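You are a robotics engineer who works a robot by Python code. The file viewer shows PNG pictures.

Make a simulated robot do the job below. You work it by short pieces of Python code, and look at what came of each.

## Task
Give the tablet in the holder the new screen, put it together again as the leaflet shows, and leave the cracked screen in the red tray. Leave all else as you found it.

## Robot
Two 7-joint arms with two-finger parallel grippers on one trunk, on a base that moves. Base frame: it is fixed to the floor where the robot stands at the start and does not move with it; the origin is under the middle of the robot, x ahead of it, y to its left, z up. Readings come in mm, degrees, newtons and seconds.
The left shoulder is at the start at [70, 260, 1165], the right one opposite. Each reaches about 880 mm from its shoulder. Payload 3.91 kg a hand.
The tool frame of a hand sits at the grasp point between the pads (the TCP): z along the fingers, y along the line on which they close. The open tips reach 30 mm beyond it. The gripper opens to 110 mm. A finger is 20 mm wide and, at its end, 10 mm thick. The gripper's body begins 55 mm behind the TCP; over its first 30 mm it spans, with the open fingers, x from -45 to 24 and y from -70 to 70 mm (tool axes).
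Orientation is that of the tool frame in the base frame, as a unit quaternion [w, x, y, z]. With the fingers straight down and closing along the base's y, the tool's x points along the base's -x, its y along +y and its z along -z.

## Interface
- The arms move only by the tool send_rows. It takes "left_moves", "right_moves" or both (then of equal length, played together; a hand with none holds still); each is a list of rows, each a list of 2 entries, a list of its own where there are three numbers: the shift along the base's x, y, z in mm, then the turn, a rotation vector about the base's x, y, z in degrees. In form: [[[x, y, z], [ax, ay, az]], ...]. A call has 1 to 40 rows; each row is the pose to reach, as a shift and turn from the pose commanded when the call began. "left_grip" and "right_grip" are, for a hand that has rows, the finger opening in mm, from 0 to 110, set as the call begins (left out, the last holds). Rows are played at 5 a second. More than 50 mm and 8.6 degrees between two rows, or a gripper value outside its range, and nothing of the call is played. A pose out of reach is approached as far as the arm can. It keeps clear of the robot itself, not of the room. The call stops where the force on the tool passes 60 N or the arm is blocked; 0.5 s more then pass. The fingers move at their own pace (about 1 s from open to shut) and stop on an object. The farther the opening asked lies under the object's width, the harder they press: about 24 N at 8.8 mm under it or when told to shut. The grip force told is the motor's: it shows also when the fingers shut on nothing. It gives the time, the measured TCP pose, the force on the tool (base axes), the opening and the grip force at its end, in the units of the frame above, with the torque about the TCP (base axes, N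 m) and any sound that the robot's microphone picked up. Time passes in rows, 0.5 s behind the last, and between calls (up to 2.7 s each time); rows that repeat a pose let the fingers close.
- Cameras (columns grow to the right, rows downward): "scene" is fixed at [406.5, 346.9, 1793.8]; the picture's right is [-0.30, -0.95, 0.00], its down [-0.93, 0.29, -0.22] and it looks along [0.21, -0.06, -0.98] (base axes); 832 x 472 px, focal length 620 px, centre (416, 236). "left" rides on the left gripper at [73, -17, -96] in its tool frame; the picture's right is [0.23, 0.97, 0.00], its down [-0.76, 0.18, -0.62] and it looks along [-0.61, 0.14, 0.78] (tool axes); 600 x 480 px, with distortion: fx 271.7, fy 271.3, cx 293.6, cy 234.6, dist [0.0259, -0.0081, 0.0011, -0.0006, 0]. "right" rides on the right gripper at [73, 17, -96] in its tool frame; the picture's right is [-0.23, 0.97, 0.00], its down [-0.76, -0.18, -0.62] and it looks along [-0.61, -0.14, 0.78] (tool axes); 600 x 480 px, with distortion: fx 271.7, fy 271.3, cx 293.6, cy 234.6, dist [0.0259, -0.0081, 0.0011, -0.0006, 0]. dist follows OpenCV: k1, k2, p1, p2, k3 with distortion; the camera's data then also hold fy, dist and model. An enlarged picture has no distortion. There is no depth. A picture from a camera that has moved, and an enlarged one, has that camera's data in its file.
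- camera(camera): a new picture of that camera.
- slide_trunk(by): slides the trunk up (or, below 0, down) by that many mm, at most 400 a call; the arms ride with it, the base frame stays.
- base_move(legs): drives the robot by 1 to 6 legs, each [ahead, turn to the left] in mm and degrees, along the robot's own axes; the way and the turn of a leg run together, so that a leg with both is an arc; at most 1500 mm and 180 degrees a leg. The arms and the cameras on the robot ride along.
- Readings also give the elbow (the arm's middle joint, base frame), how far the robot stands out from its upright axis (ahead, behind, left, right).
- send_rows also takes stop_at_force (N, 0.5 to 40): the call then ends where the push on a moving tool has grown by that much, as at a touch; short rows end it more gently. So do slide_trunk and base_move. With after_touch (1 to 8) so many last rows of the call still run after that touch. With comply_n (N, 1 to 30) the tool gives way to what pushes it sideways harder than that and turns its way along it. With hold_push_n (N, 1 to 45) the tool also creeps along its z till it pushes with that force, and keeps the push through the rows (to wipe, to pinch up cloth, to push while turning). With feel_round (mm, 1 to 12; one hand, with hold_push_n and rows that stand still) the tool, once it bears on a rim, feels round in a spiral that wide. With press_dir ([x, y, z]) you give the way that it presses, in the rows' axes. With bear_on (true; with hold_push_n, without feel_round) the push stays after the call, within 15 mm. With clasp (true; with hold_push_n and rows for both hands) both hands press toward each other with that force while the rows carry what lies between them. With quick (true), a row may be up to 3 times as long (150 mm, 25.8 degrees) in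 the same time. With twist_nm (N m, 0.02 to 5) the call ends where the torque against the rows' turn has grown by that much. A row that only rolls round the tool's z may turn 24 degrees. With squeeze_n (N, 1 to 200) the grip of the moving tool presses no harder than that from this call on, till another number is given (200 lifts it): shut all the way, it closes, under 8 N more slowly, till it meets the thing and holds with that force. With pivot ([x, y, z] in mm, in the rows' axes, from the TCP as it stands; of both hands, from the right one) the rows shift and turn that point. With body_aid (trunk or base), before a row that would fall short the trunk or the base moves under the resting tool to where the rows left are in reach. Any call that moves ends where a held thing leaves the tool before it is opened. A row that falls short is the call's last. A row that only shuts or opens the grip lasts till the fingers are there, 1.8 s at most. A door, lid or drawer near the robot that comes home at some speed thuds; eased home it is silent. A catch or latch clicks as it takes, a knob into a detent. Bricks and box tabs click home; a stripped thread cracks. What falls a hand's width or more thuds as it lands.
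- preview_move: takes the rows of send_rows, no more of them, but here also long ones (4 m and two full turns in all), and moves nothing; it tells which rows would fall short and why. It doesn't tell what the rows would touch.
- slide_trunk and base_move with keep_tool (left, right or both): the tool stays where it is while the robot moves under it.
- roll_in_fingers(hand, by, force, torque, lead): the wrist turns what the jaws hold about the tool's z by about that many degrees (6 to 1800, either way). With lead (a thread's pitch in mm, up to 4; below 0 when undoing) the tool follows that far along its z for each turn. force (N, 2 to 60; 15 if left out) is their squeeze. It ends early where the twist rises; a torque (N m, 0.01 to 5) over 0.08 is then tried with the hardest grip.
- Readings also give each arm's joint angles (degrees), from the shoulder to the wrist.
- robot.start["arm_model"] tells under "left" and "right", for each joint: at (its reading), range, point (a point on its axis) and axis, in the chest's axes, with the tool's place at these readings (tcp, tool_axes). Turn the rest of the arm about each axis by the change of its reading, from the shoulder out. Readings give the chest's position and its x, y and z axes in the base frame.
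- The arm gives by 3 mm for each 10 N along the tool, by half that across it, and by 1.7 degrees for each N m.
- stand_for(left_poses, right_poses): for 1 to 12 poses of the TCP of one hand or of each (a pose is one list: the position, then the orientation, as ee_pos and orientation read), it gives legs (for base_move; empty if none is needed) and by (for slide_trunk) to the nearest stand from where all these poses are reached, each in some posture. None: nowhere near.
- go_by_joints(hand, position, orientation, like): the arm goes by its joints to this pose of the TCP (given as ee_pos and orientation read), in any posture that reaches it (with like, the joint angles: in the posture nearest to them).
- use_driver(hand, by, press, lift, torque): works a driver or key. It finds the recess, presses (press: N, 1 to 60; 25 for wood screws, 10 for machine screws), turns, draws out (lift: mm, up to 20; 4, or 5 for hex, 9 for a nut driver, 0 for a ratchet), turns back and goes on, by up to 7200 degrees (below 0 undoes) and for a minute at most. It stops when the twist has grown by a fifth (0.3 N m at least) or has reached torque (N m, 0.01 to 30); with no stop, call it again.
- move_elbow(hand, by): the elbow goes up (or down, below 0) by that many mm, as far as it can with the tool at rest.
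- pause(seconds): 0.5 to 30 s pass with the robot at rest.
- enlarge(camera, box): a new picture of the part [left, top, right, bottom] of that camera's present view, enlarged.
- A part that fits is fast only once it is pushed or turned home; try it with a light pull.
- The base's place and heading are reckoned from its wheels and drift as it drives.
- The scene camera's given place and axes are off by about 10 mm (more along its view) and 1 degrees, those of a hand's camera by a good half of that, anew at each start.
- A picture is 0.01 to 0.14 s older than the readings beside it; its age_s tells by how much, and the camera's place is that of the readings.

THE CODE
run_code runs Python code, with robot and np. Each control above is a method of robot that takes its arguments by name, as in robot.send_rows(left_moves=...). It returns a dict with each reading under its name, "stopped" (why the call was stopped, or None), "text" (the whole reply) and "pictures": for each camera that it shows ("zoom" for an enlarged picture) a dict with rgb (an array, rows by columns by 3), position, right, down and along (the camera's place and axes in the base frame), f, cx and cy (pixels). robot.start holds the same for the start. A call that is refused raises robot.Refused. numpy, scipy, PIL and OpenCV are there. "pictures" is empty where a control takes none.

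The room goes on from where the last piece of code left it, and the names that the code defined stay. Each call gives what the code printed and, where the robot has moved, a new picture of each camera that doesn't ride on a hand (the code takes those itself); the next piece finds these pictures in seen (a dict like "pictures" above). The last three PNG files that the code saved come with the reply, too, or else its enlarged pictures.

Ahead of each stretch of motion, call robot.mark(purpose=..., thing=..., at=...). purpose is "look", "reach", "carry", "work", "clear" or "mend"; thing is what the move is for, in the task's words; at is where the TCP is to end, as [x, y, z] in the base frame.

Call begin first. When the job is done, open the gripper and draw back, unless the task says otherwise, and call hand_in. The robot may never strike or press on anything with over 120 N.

Request:
begin()

```text
The code runs in /workdir/runs/start0.
clock: 0.0
left_ee_pos: [470.1, 444.7, 1043.0]
left_orientation: [0.0, 0.0, 1.0, 0.0]
left_ft_force: [-0.1, 0.1, -0.2]
left_ft_torque: [-0.02, -0.01, 0.02]
left_grip_width: 109.9
left_gripper_force: 0.1
left_joint angles: [-33.8, 134.4, 26.4, 107.5, -62.9, 29.0, 137.8]
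left_elbow: [245.1, 521.0, 1379.5]
right_ee_pos: [308.5, -70.7, 1032.8]
right_orientation: [0.0, 0.0, 1.0, 0.0]
right_ft_force: [0.1, 0.1, 0.0]
right_ft_torque: [0.02, 0.01, 0.0]
right_grip_width: 109.9
right_gripper_force: 0.1
right_joint angles: [128.4, 8.5, -99.1, 139.0, -58.3, 22.1, -136.2]
right_elbow: [371.0, -287.1, 1395.5]
trunk travel left (down, up): [-675.0, 265.0]
robot x, y, heading: [3.0, -1.6, 0.2]
stands out: [525.0, 284.0, 605.0, 362.0]
chest position: [0.7, 0.1, 1164.4]
chest axes: [[1.0, 0.0, -0.0001], [0.0, 1.0, -0.0002], [0.0001, 0.0002, 1.0]]
at 0 s; pictures: scene
```

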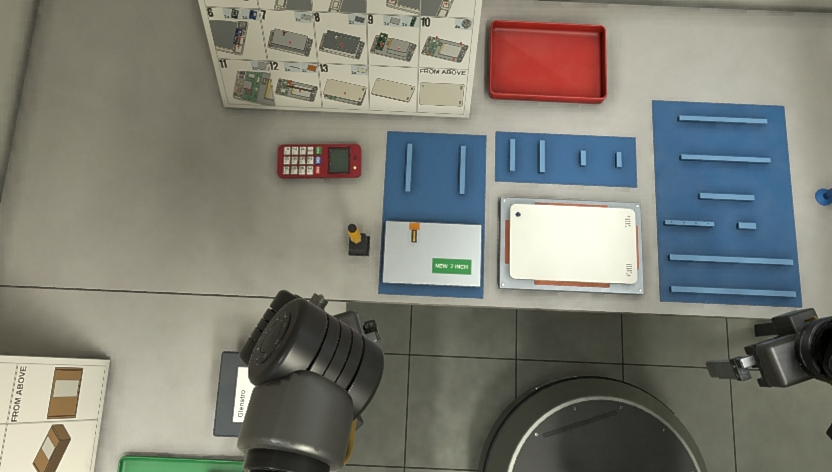

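```python
import os, json
from PIL import Image
print(robot.start.keys())
print({k:(v if k!='pictures' else None) for k,v in robot.start.items()})
def save(p, name, scale=1):
    im=Image.fromarray(p['rgb'])
    if scale!=1: im=im.resize((int(im.width*scale),int(im.height*scale)),Image.LANCZOS)
    im.save(name)
r=robot.enlarge(camera='scene',box=[190,0,490,130]); save(r['pictures']['zoom'],'a.png')
print(r['text'])
r=robot.camera(camera='left'); save(r['pictures']['left'],'b.png')
r=robot.camera(camera='right'); save(r['pictures']['right'],'c.png')
```

```text
dict_keys(['stopped', 'text', 'clock', 'left_ee_pos', 'left_orientation', 'left_ft_force', 'left_ft_torque', 'left_grip_width', 'left_gripper_force', 'left_joint angles', 'left_elbow', 'right_ee_pos', 'right_orientation', 'right_ft_force', 'right_ft_torque', 'right_grip_width', 'right_gripper_force', 'right_joint angles', 'right_elbow', 'trunk travel left (down, up)', 'robot x, y, heading', 'stands out', 'chest position', 'chest axes', 'pictures', 'arm_model'])
{'stopped': None, 'text': 'clock: 0.0\nleft_ee_pos: [470.1, 444.7, 1043.0]\nleft_orientation: [0.0, 0.0, 1.0, 0.0]\nleft_ft_force: [-0.1, 0.1, -0.2]\nleft_ft_torque: [-0.02, -0.01, 0.02]\nleft_grip_width: 109.9\nleft_gripper_force: 0.1\nleft_joint angles: [-33.8, 134.4, 26.4, 107.5, -62.9, 29.0, 137.8]\nleft_elbow: [245.1, 521.0, 1379.5]\nright_ee_pos: [308.5, -70.7, 1032.8]\nright_orientation: [0.0, 0.0, 1.0, 0.0]\nright_ft_force: [0.1, 0.1, 0.0]\nright_ft_torque: [0.02, 0.01, 0.0]\nright_grip_width: 109.9\nright_gripper_force: 0.1\nright_joint angles: [128.4, 8.5, -99.1, 139.0, -58.3, 22.1, -136.2]\nright_elbow: [371.0, -287.1, 1395.5]\ntrunk travel left (down, up): [-675.0, 265.0]\nrobot x, y, heading: [3.0, -1.6, 0.2]\nstands out: [525.0, 284.0, 605.0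, 362.0]\nchest position: [0.7, 0.1, 1164.4]\nchest axes: [[1.0, 0.0, -0.0001], [0.0, 1.0, -0.0002], [0.0001, 0.0002, 1.0]]', 'clock': 0.0, 'left_ee_pos': [470.1, 444.7, 1043.0], 'left_orientation': [0.0, 0.0, 1.0, 0.0], 'left_ft_force': [-0.1, 0.1, -0.2], 'left_ft_torque': [-0.02, -0.01, 0.02], 'left_grip_width': 109.9, 'left_gripper_force': 0.1, 'left_joint angles': [-33.8, 134.4, 26.4, 107.5, -62.9, 29.0, 137.8], 'left_elbow': [245.1, 521.0, 1379.5], 'right_ee_pos': [308.5, -70.7, 1032.8], 'right_orientation': [0.0, 0.0, 1.0, 0.0], 'right_ft_force': [0.1, 0.1, 0.0], 'right_ft_torque': [0.02, 0.01, 0.0], 'right_grip_width': 109.9, 'right_gripper_force': 0.1, 'right_joint angles': [128.4, 8.5, -99.1, 139.0, -58.3, 22.1, -136.2], 'right_elbow': [371.0, -287.1, 1395.5], 'trunk travel left (down, up)': [-675.0, 265.0], 'robot x, y, heading': [3.0, -1.6, 0.2], 'stands out': [525.0, 284.0, 605.0, 362.0], 'chest position': [0.7, 0.1, 1164.4], 'chest axes': [[1.0, 0.0, -0.0001], [0.0, 1.0, -0.0002], [0.0001, 0.0002, 1.0]], 'pictures': None, 'arm_model': {'left': {'at': [-33.78, 134.43, 26.35, 107.52, -62.86, 29.0, 137.83], 'range': [[-66.0, 170.0], [-23.0, 147.0], [-147.0, 147.0], [2.0, 144.0], [-84.0, 84.0], [-115.0, 115.0], [-172.0, 172.0]], 'point': [[69.8, 187.6, 0.1], [69.8, 260.0, 0.1], [114.0, 341.0, 66.2], [245.6, 520.5, 213.1], [442.4, 420.1, 135.6], [470.2, 445.3, 67.7], [470.2, 445.3, 12.7]], 'axis': [[0.0, -1.0, -0.0002], [0.8313, 0.0001, -0.5558], [-0.3891, -0.714, -0.5821], [0.0134, 0.6275, -0.7785], [-0.6483, -0.5873, -0.4845], [-0.6713, 0.7411, -0.0001], [0.0002, 0.0003, 1.0]], 'slides': [False, False, False, False, False, False, False], 'tcp': [470.2, 445.2, -122.3], 'tool_axes': [[-1.0, 0.0, 0.0002], [0.0, 1.0, -0.0003], [-0.0002, -0.0003, -1.0]]}, 'right': {'at':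 [128.41, 8.5, -99.11, 139.01, -58.34, 22.11, -136.25], 'range': [[-66.0, 170.0], [-23.0, 147.0], [-147.0, 147.0], [2.0, 144.0], [-84.0, 84.0], [-115.0, 115.0], [-172.0, 172.0]], 'point': [[69.8, -188.0, 0.1], [69.8, -260.3, 0.0], [157.8, -277.1, 69.8], [369.6, -286.0, 231.6], [287.0, -91.6, 130.6], [308.2, -71.3, 58.8], [308.2, -71.3, 3.8]], 'axis': [[0.0, -1.0, -0.0002], [0.6214, 0.0001, -0.7835], [0.7749, -0.1479, 0.6146], [-0.5952, 0.1565, 0.7882], [0.6688, 0.6401, 0.378], [-0.6915, 0.7224, 0.0002], [0.0011, 0.0013, -1.0]], 'slides': [False, False, False, False, False, False, False], 'tcp': [308.4, -71.1, -131.2], 'tool_axes': [[-1.0, 0.0, -0.0011], [0.0, 1.0, 0.0013], [0.0011, 0.0013, -1.0]]}}}
2.77 times; it has an f, cx and cy of its own
at 0 s; pictures: a.png, b.png, c.png
```

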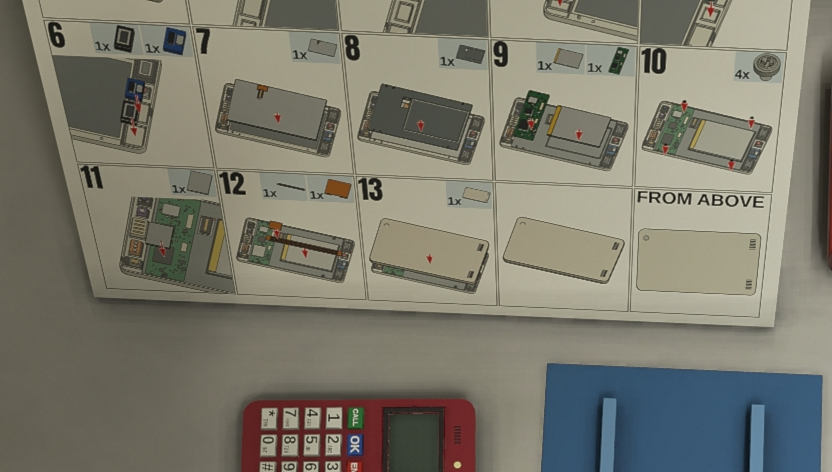

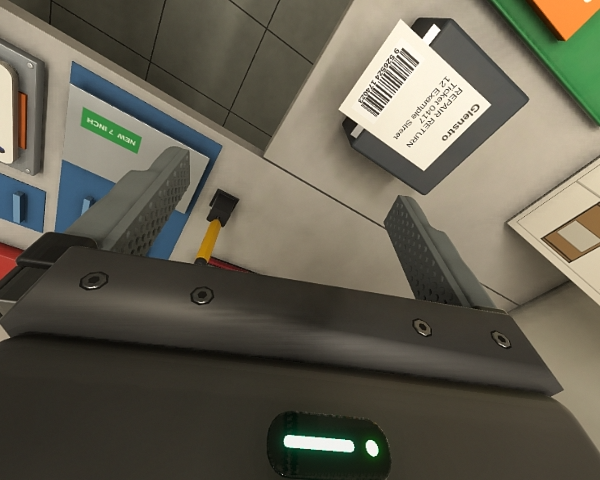

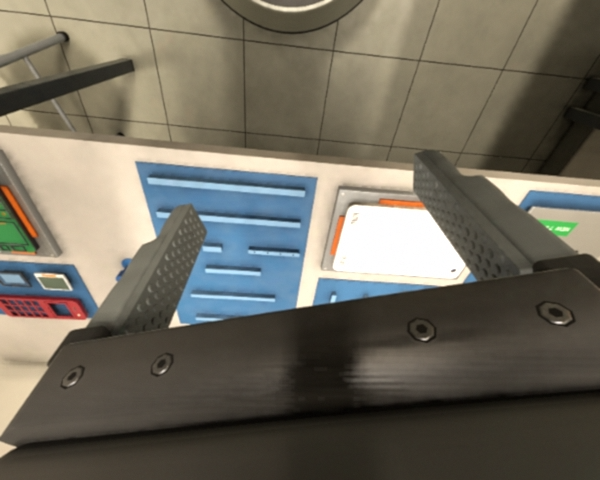

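```python
def zoom(cam, box, name):
    r=robot.enlarge(camera=cam,box=box); p=r['pictures']['zoom']; save(p,name); return p
p=zoom('scene',[195,0,335,79],'a.png')
p=zoom('scene',[335,0,475,79],'b.png')
p=zoom('scene',[210,45,350,124],'c.png')
print({k:v for k,v in p.items() if k!='rgb'})
print({k:v for k,v in robot.start['pictures']['scene'].items() if k!='rgb'})
```

```text
{'position': array([ 406.5,  346.9, 1793.8]), 'right': array([-0.2975, -0.9547,  0.    ]), 'down': array([-0.9317,  0.2903, -0.2182]), 'along': array([ 0.2083, -0.0649, -0.9759]), 'f': 3684.9, 'cx': 1224.2, 'cy': 1136.3, 'age_s': 0.119}
{'position': array([ 406.5,  346.9, 1793.8]), 'right': array([-0.2975, -0.9547,  0.    ]), 'down': array([-0.9317,  0.2903, -0.2182]), 'along': array([ 0.2083, -0.0649, -0.9759]), 'f': 620.1, 'cx': 416.0, 'cy': 236.0, 'age_s': 0.119}
at 0 s; pictures: a.png, b.png, c.png
```

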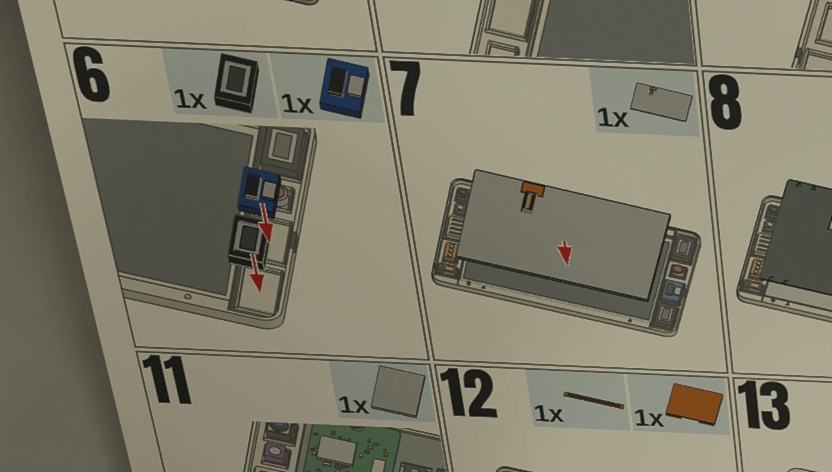

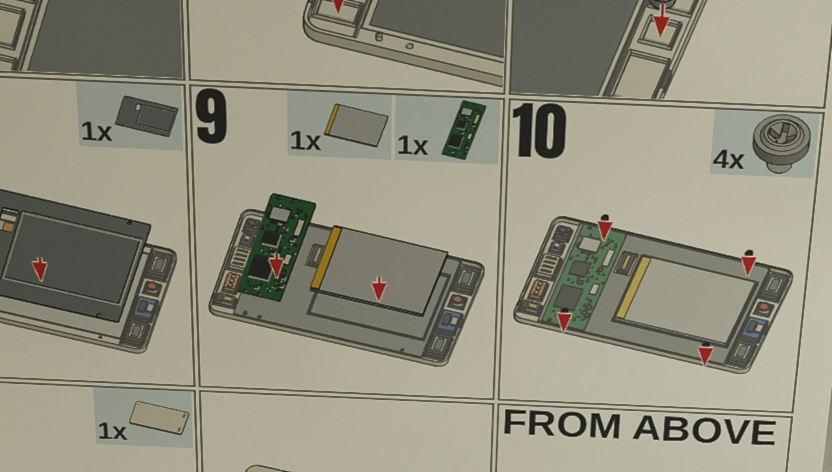

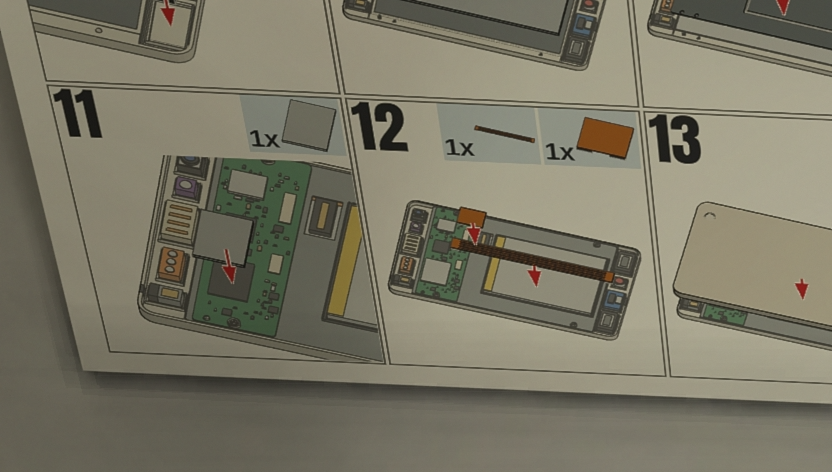

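```python
p=zoom('scene',[480,185,670,305],'a.png')
p=zoom('scene',[640,90,832,320],'b.png')
p=zoom('scene',[320,120,520,305],'c.png')
```

```text
at 0 s; pictures: a.png, b.png, c.png
```

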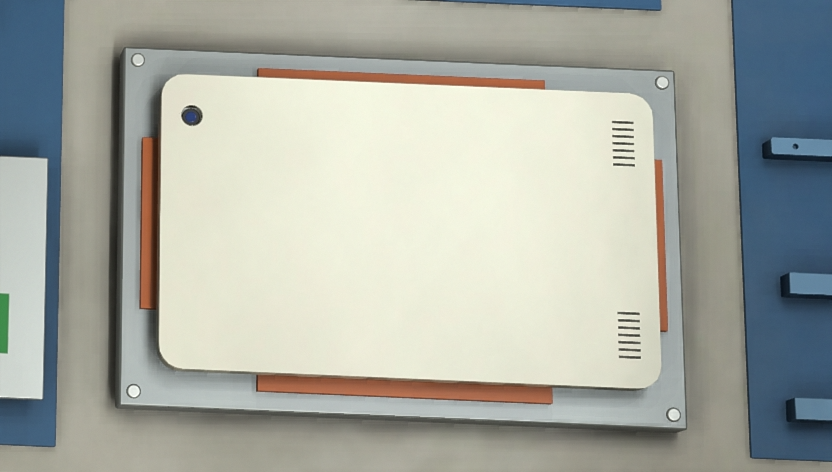

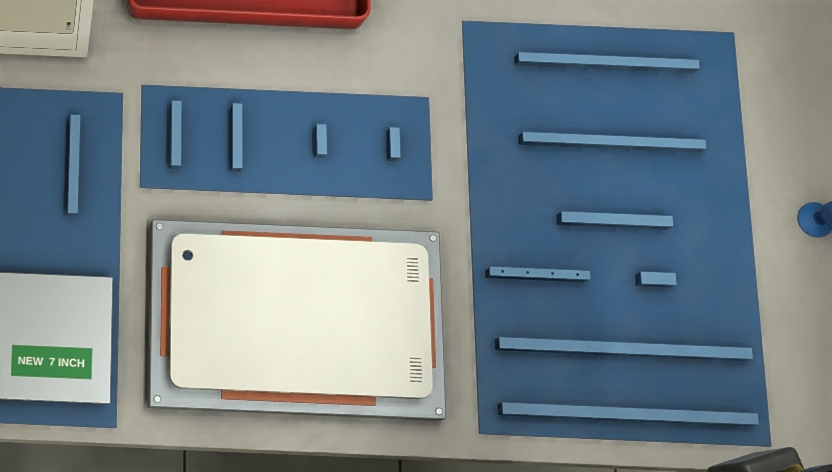

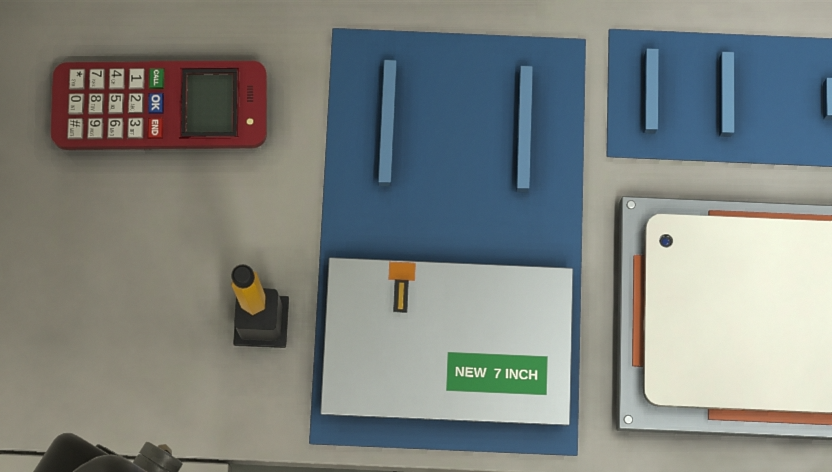

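```python
p=zoom('scene',[310,205,410,270],'a.png')
p=zoom('scene',[752,165,832,235],'b.png')
p=zoom('scene',[650,185,790,265],'c.png')
```

```text
at 0 s; pictures: a.png, b.png, c.png
```

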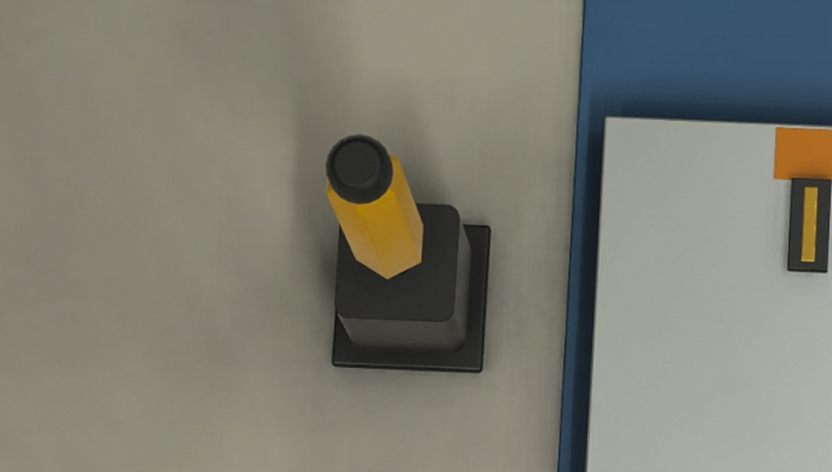

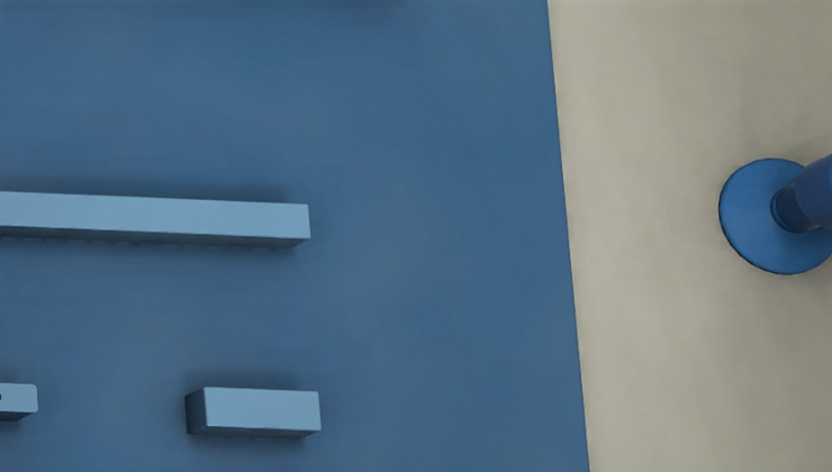

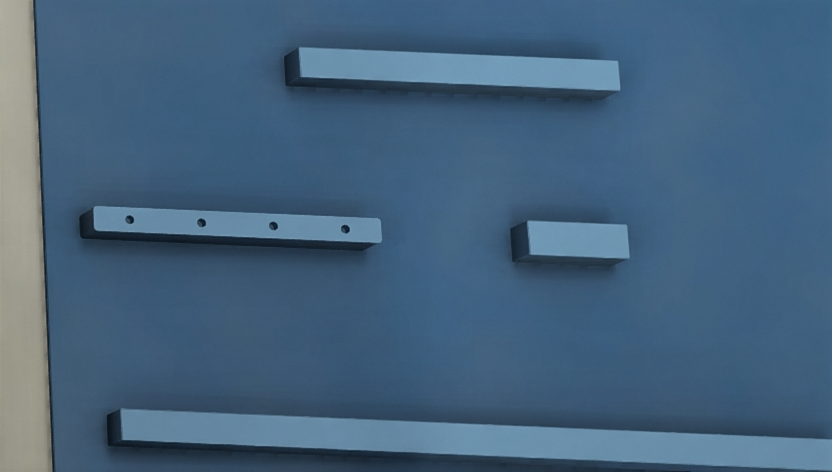

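```python
p=zoom('right',[0,130,200,350],'a.png')
p=zoom('right',[300,160,500,310],'b.png')
p=zoom('left',[140,150,300,290],'c.png')
```

```text
at 0 s; pictures: a.png, b.png, c.png
```

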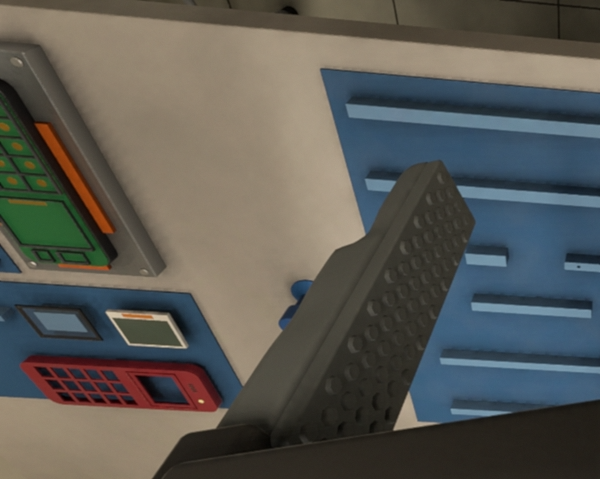

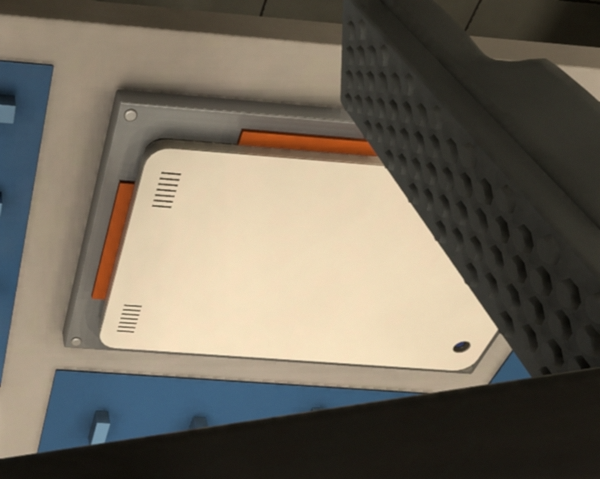

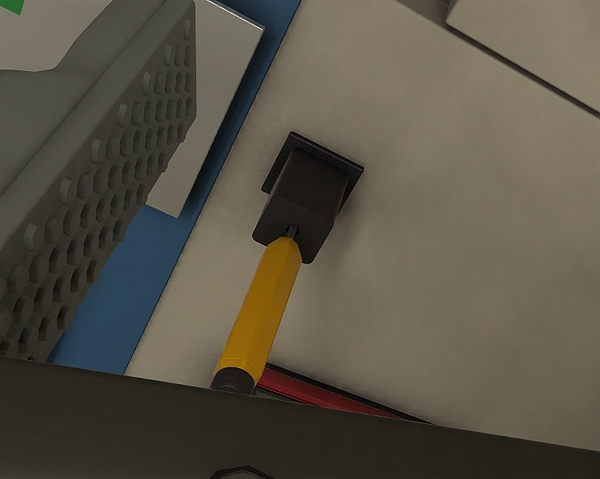

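```python
import time, cv2
from scipy.spatial.transform import Rotation as Rot
np.set_printoptions(precision=2,suppress=True,linewidth=150)
def ray(p,u,v):
    if 'dist' in p and p.get('dist') is not None:
        K=np.array([[p['f'],0,p['cx']],[0,p.get('fy',p['f']),p['cy']],[0,0,1.]])
        x,y=cv2.undistortPoints(np.array([[[u,v]]],float),K,np.array(p['dist'],float))[0,0]
    else:
        x=(u-p['cx'])/p['f']; y=(v-p['cy'])/p.get('fy',p['f'])
    d=x*np.array(p['right'])+y*np.array(p['down'])+np.array(p['along'])
    return np.array(p['position'],float), d/np.linalg.norm(d)
def onz(p,u,v,z):
    o,d=ray(p,u,v); return o+d*(z-o[2])/d[2]
def tri(obs):
    A=np.zeros((3,3));b=np.zeros(3);rs=[]
    for p,u,v in obs:
        o,d=ray(p,u,v);M=np.eye(3)-np.outer(d,d);A+=M;b+=M@o;rs.append((o,M))
    X=np.linalg.solve(A,b)
    return X,[round(float(np.linalg.norm(M@(X-o))),2) for o,M in rs]
S0=robot.start['pictures']['scene']
L0=robot.camera(camera='left')['pictures']['left']
R0=robot.camera(camera='right')['pictures']['right']
print({k:v for k,v in R0.items() if k!='rgb'})
zs=robot.enlarge(camera='scene',box=[480,185,670,305])['pictures']['zoom']
zr=robot.enlarge(camera='right',box=[300,160,500,310])['pictures']['zoom']
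print({k:v for k,v in zr.items() if k!='rgb'})
print('lens',tri([(zs,191.5,116),(zr,461,346)]))
print('screwNR',tri([(zs,673.5,414.5),(zr,130,115)]))
print('screwFR',tri([(zs,662,83),(zr,76,342)]))
print('mat NL',tri([(S0,659.5,301.5),(R0,318,177)]))
print('mat NR',tri([(S0,802,307),(R0,135.5,161.5)]))
zs2=robot.enlarge(camera='scene',box=[310,205,410,270])['pictures']['zoom']
zl=robot.enlarge(camera='left',box=[140,150,300,290])['pictures']['zoom']
print('stand',tri([(zs2,482,371),(zl,292,132)]),tri([(zs2,333,366),(zl,364,168)]))
print('mat',tri([(S0,378.5,293.5),(L0,223,145)]),tri([(S0,483,298),(L0,72,62)]))
```

```text
{'position': array([ 236.6,  -54.6, 1129.3]), 'right': array([0.23, 0.97, 0.  ]), 'down': array([ 0.76, -0.18,  0.63]), 'along': array([ 0.61, -0.14, -0.78]), 'f': 271.7, 'cx': 293.6, 'cy': 234.6, 'fy': 271.3, 'dist': array([ 0.03, -0.01,  0.  , -0.  ,  0.  ]), 'model': 'radial', 'age_s': 0.04}
{'position': array([ 236.6,  -54.6, 1129.3]), 'right': array([0.23, 0.97, 0.  ]), 'down': array([ 0.76, -0.18,  0.63]), 'along': array([ 0.61, -0.14, -0.78]), 'f': 824.0, 'cx': -19.4, 'cy': 238.3, 'age_s': 0.04}
lens (array([596.47, 117.12, 831.05]), [0.97, 0.97])
screwNR (array([425.88, -31.57, 819.11]), [1.49, 1.49])
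screwFR (array([554.5 , -76.05, 823.55]), [0.8, 0.8])
mat NL (array([400.68, -58.97, 806.71]), [1.81, 1.81])
mat NR (array([ 325.09, -262.22,  824.55]), [2.54, 2.54])
stand (array([612.9 , 364.76, 784.19]), [0.76, 0.76]) (array([624.  , 396.77, 784.06]), [0.59, 0.59])
mat (array([549.14, 366.99, 777.86]), [0.07, 0.07]) (array([489.92, 207.28, 791.68]), [0.05, 0.05])
at 0 s; pictures: 020_zoom.png, 021_zoom.png, 022_zoom.png
```

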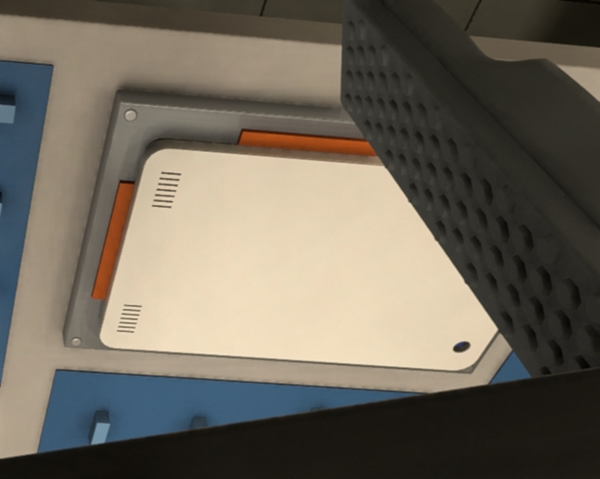

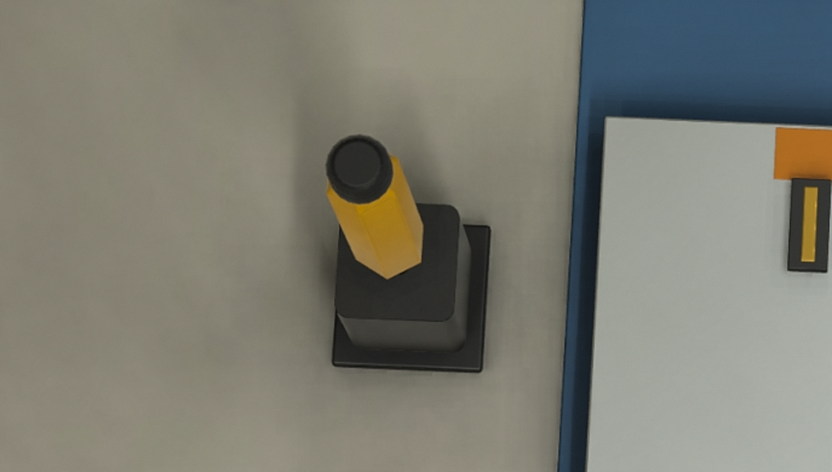

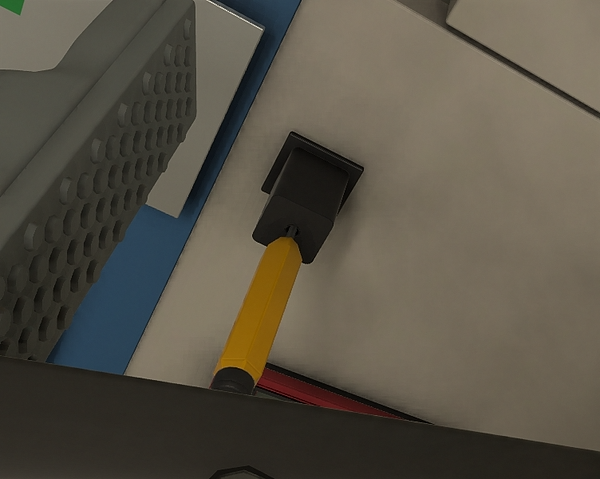

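```python
np.set_printoptions(precision=4,suppress=True,linewidth=150)
for P in (L0,R0): print({k:v for k,v in P.items() if k!='rgb'})
import pickle
def mosaic(x0=320,y0=0,x1=832,y1=320):
    # 6x mosaic of the scene camera
    W,H=int((x1-x0)*6),int((y1-y0)*6)
    out=np.zeros((H,W,3),np.uint8)
    f=620.1*6; cx=(416+0.5-x0)*6-0.5; cy=(236+0.5-y0)*6-0.5
    tiles=[]
    for yy in np.arange(y0,y1,70):
        for xx in np.arange(x0,x1,128):
            bx=min(xx,832-138); by=min(yy,472-78)
            p=robot.enlarge(camera='scene',box=[int(bx),int(by),int(bx+138),int(by+78)])['pictures']['zoom']
            tiles.append((bx,by,p))
    return tiles
T0=mosaic(190,0,832,320)
for bx,by,p in T0[:7]: print(bx,by,p['f'],p['cx'],p['cy'],p['rgb'].shape)
save(S0,'a.png')
```

```text
{'position': array([ 398.3,  428.8, 1137.5]), 'right': array([-0.227 ,  0.9738, -0.0007]), 'down': array([0.7622, 0.1781, 0.6223]), 'along': array([ 0.6062,  0.1407, -0.7828]), 'f': 271.7, 'cx': 293.6, 'cy': 234.6, 'fy': 271.3, 'dist': array([ 0.0259, -0.0081,  0.0011, -0.0006,  0.    ]), 'model': 'radial', 'age_s': 0.049}
{'position': array([ 236.6,  -54.6, 1129.3]), 'right': array([0.2265, 0.974 , 0.0005]), 'down': array([ 0.7601, -0.1771,  0.6252]), 'along': array([ 0.6091, -0.1413, -0.7804]), 'f': 271.7, 'cx': 293.6, 'cy': 234.6, 'fy': 271.3, 'dist': array([ 0.0259, -0.0081,  0.0011, -0.0006,  0.    ]), 'model': 'radial', 'age_s': 0.04}
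190 0 3738.4 1362.6 1422.8 (472, 832, 3)
318 0 3738.4 590.8 1422.8 (472, 832, 3)
446 0 3738.4 -180.9 1422.8 (472, 832, 3)
574 0 3738.4 -952.6 1422.8 (472, 832, 3)
694 0 3738.4 -1676.1 1422.8 (472, 832, 3)
694 0 3738.4 -1676.1 1422.8 (472, 832, 3)
190 70 3738.4 1362.6 1001.7 (472, 832, 3)
at 0 s; pictures: a.png
```

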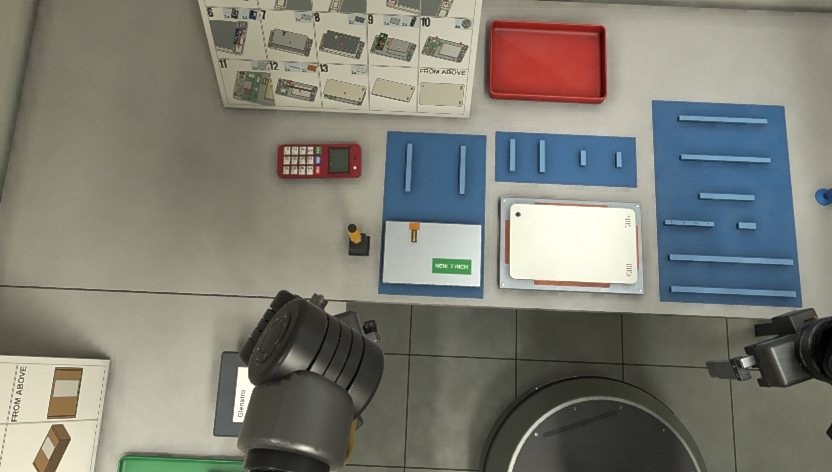

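```python
def qR(q): return Rot.from_quat([q[1],q[2],q[3],q[0]]).as_matrix()
def proj(p,X):
    X=np.atleast_2d(np.array(X,float))-np.array(p['position'])
    c=np.stack([X@np.array(p['right']),X@np.array(p['down']),X@np.array(p['along'])],1)
    x=c[:,0]/c[:,2];y=c[:,1]/c[:,2]
    if p.get('dist') is not None:
        k1,k2,p1,p2,k3=p['dist'];r2=x*x+y*y;g=1+k1*r2+k2*r2*r2+k3*r2**3
        x,y=x*g+2*p1*x*y+p2*(r2+2*x*x), y*g+p1*(r2+2*y*y)+2*p2*x*y
    return np.stack([x*p['f']+p['cx'],y*p.get('fy',p['f'])+p['cy']],1)
st=robot.start
fz={}
for nm,box,fn in (('R-',[110,190,260,310],'a.png'),('R+',[400,135,550,255],'b.png')):
    r=robot.enlarge(camera='right',box=box); p=r['pictures']['zoom']; fz[nm]=p
    im=p['rgb'].copy()
    pts=np.array([[sx*10,sy*55,30] for sx in (-1,1) for sy in (-1,1)])
    W=pts@qR(st['right_orientation']).T+st['right_ee_pos']
    uv=proj(p,W); print(uv)
    im=np.clip(im*1.6,0,255).astype(np.uint8)
    for u,v in uv: cv2.circle(im,(int(u),int(v)),3,(255,0,0),-1)
    Image.fromarray(im).resize((1200,960),Image.LANCZOS).save(fn)
print(r.keys())
```

```text
[[ 382.0624  149.0799]
 [1156.5796   -1.7558]
 [ 319.6373   34.0657]
 [1158.8078 -144.4582]]
[[-765.9655  368.1024]
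 [  10.622   216.8635]
 [-828.5575  252.7807]
 [  12.8562   73.7795]]
dict_keys(['stopped', 'text', '4.00 times; it has an f, cx and cy of its own', 'pictures'])
at 0 s; pictures: a.png, b.png
```

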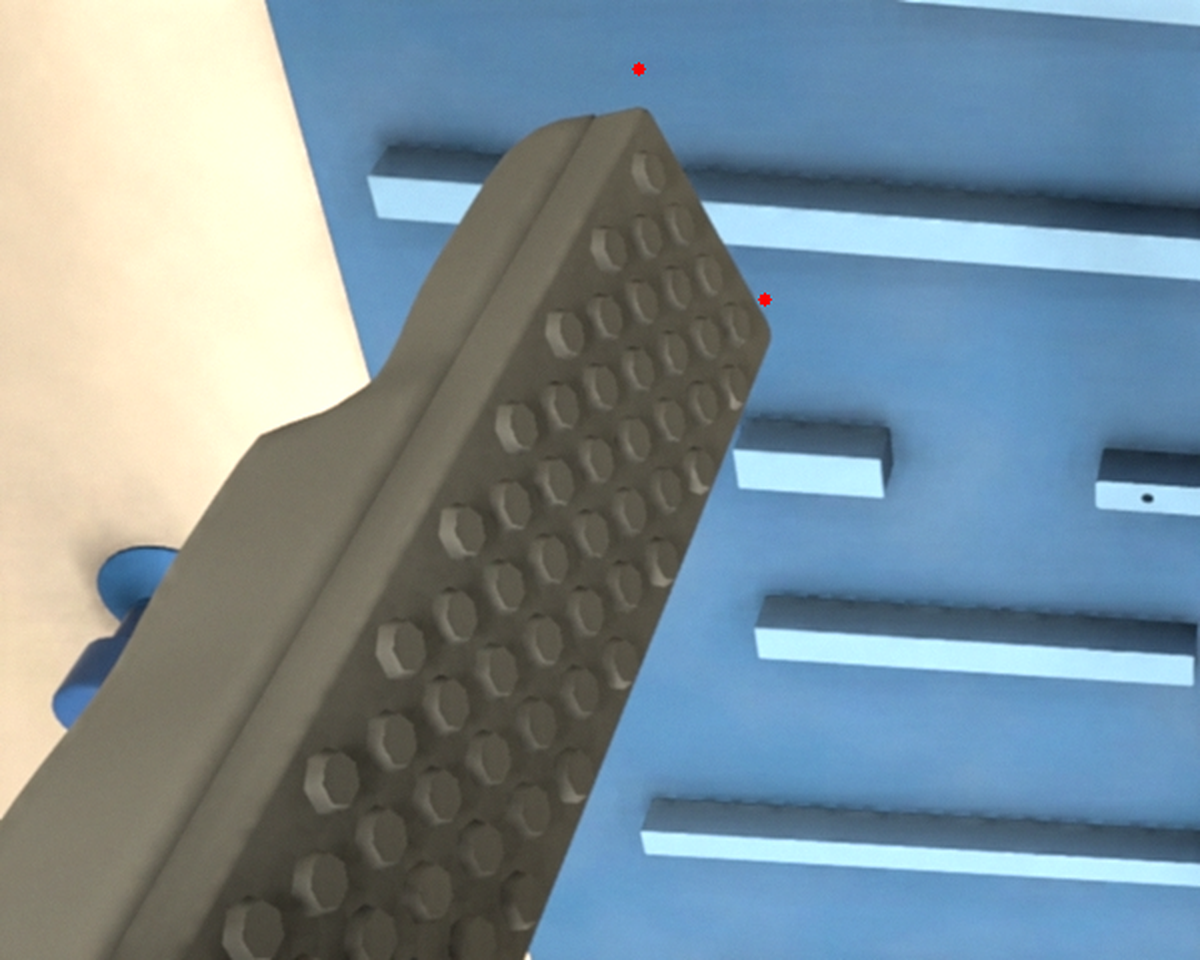

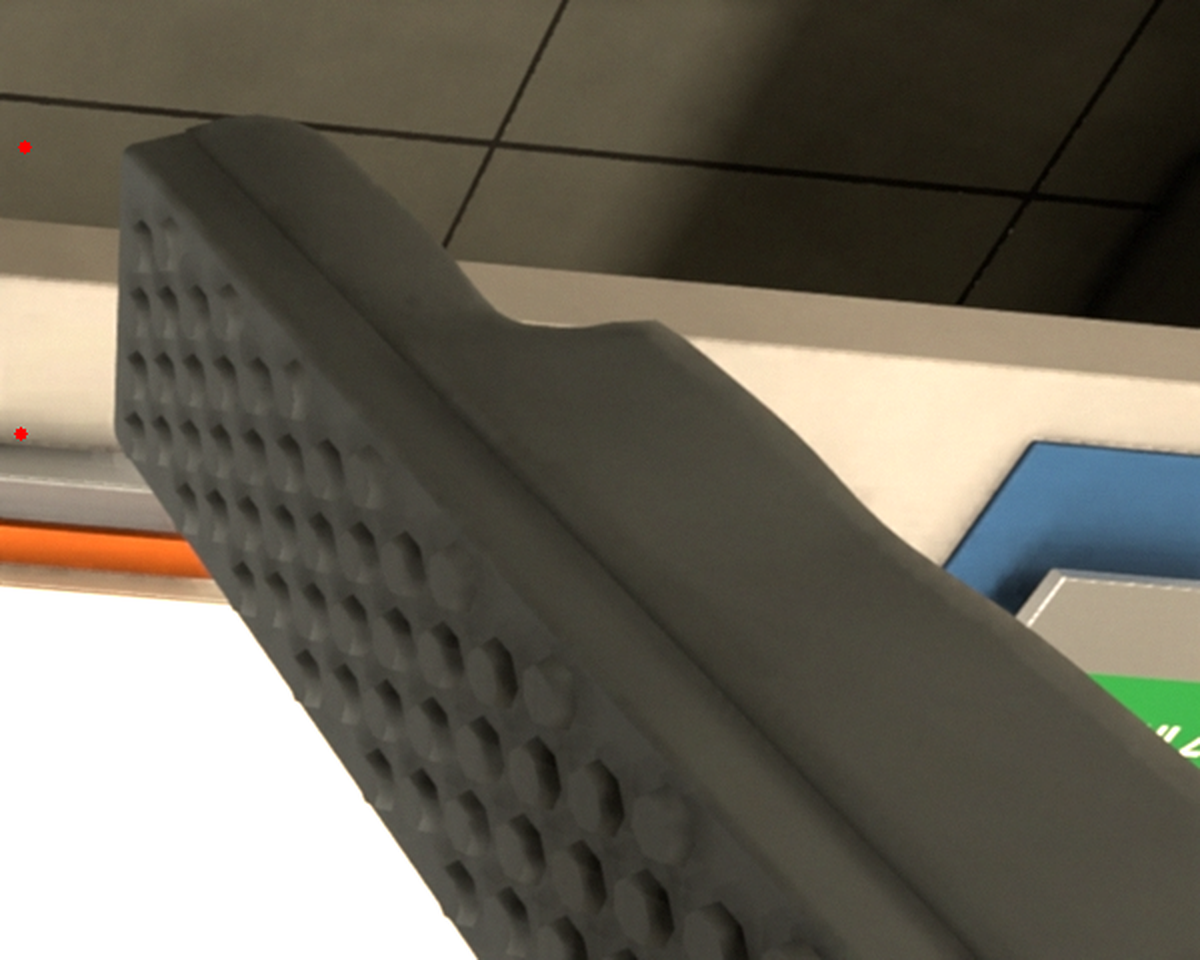

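```python
PICS={}
def stitch(tiles,F,cam):
    # bounds in normalised coordinates
    xs=[];ys=[]
    for p in tiles:
        h,w=p['rgb'].shape[:2]
        xs+= [(0-p['cx'])/p['f'],(w-1-p['cx'])/p['f']]; ys+=[(0-p['cy'])/p['f'],(h-1-p['cy'])/p['f']]
    cx=-min(xs)*F; cy=-min(ys)*F
    W=int((max(xs)-min(xs))*F)+1;H=int((max(ys)-min(ys))*F)+1
    acc=np.zeros((H,W,3),np.float32);wt=np.zeros((H,W),np.float32)
    for p in tiles:
        h,w=p['rgb'].shape[:2]; s=F/p['f']
        x0=max(0,int(cx-s*p['cx'])-1);y0=max(0,int(cy-s*p['cy'])-1);x1=min(W,int(x0+s*w)+3);y1=min(H,int(y0+s*h)+3)
        M=np.array([[s,0,cx-s*p['cx']-x0],[0,s,cy-s*p['cy']-y0]])
        wx=np.minimum(np.arange(w),w-1-np.arange(w)).clip(0,25); wy=np.minimum(np.arange(h),h-1-np.arange(h)).clip(0,25)
        m=np.outer(wy,wx).astype(np.float32)
        a=cv2.warpAffine(p['rgb'].astype(np.float32),M,(x1-x0,y1-y0),flags=cv2.INTER_CUBIC,borderMode=cv2.BORDER_REPLICATE)
        mm=cv2.warpAffine(m,M,(x1-x0,y1-y0))
        acc[y0:y1,x0:x1]+=a*mm[...,None];wt[y0:y1,x0:x1]+=mm
    rgb=np.clip(acc/np.maximum(wt,1e-6)[...,None],0,255).astype(np.uint8)
    p=tiles[0]
    return dict(rgb=rgb,f=F,cx=cx,cy=cy,position=np.array(p['position'],float),right=np.array(p['right']),down=np.array(p['down']),along=np.array(p['along']),cam=cam)
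def grab(cam,name,box=None,mag=None):
    if cam=='scene':
        box=box or [320,0,832,320]; mag=mag or 6; W,H=832,472; f=620.1
    else:
        box=box or [0,0,600,360]; mag=mag or 4; W,H=600,480; f=271.7
    tw,th=int(W/mag),int(H/mag)
    nx=max(1,int(np.ceil((box[2]-box[0]-tw)/(tw-10)))+1); ny=max(1,int(np.ceil((box[3]-box[1]-th)/(th-10)))+1)
    tiles=[]
    for yy in np.linspace(box[1],max(box[1],box[3]-th),ny):
        for xx in np.linspace(box[0],max(box[0],box[2]-tw),nx):
            xx=int(min(xx,W-tw));yy=int(min(yy,H-th))
            tiles.append(robot.enlarge(camera=cam,box=[xx,yy,xx+tw,yy+th])['pictures']['zoom'])
    P=stitch(tiles,f*mag,cam); P['name']=name
    P['posspread']=np.ptp([t['position'] for t in tiles],axis=0)
    PICS[name]=P
    return P
t=time.time()
PICS['S0']=stitch([p for _,_,p in T0],620.1*6,'scene'); PICS['S0']['name']='S0'
grab('right','R0');grab('left','L0')
print(time.time()-t, PICS['R0']['rgb'].shape, PICS['R0']['posspread'], PICS['S0']['rgb'].shape)
save(PICS['S0'],'a.png',0.4);save(PICS['R0'],'b.png',0.6);save(PICS['L0'],'c.png',0.6)
```

```text
46.7297568321228 (1430, 2370, 3) [0. 0. 0.] (2148, 3852, 3)
at 0 s; pictures: a.png, b.png, c.png
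```

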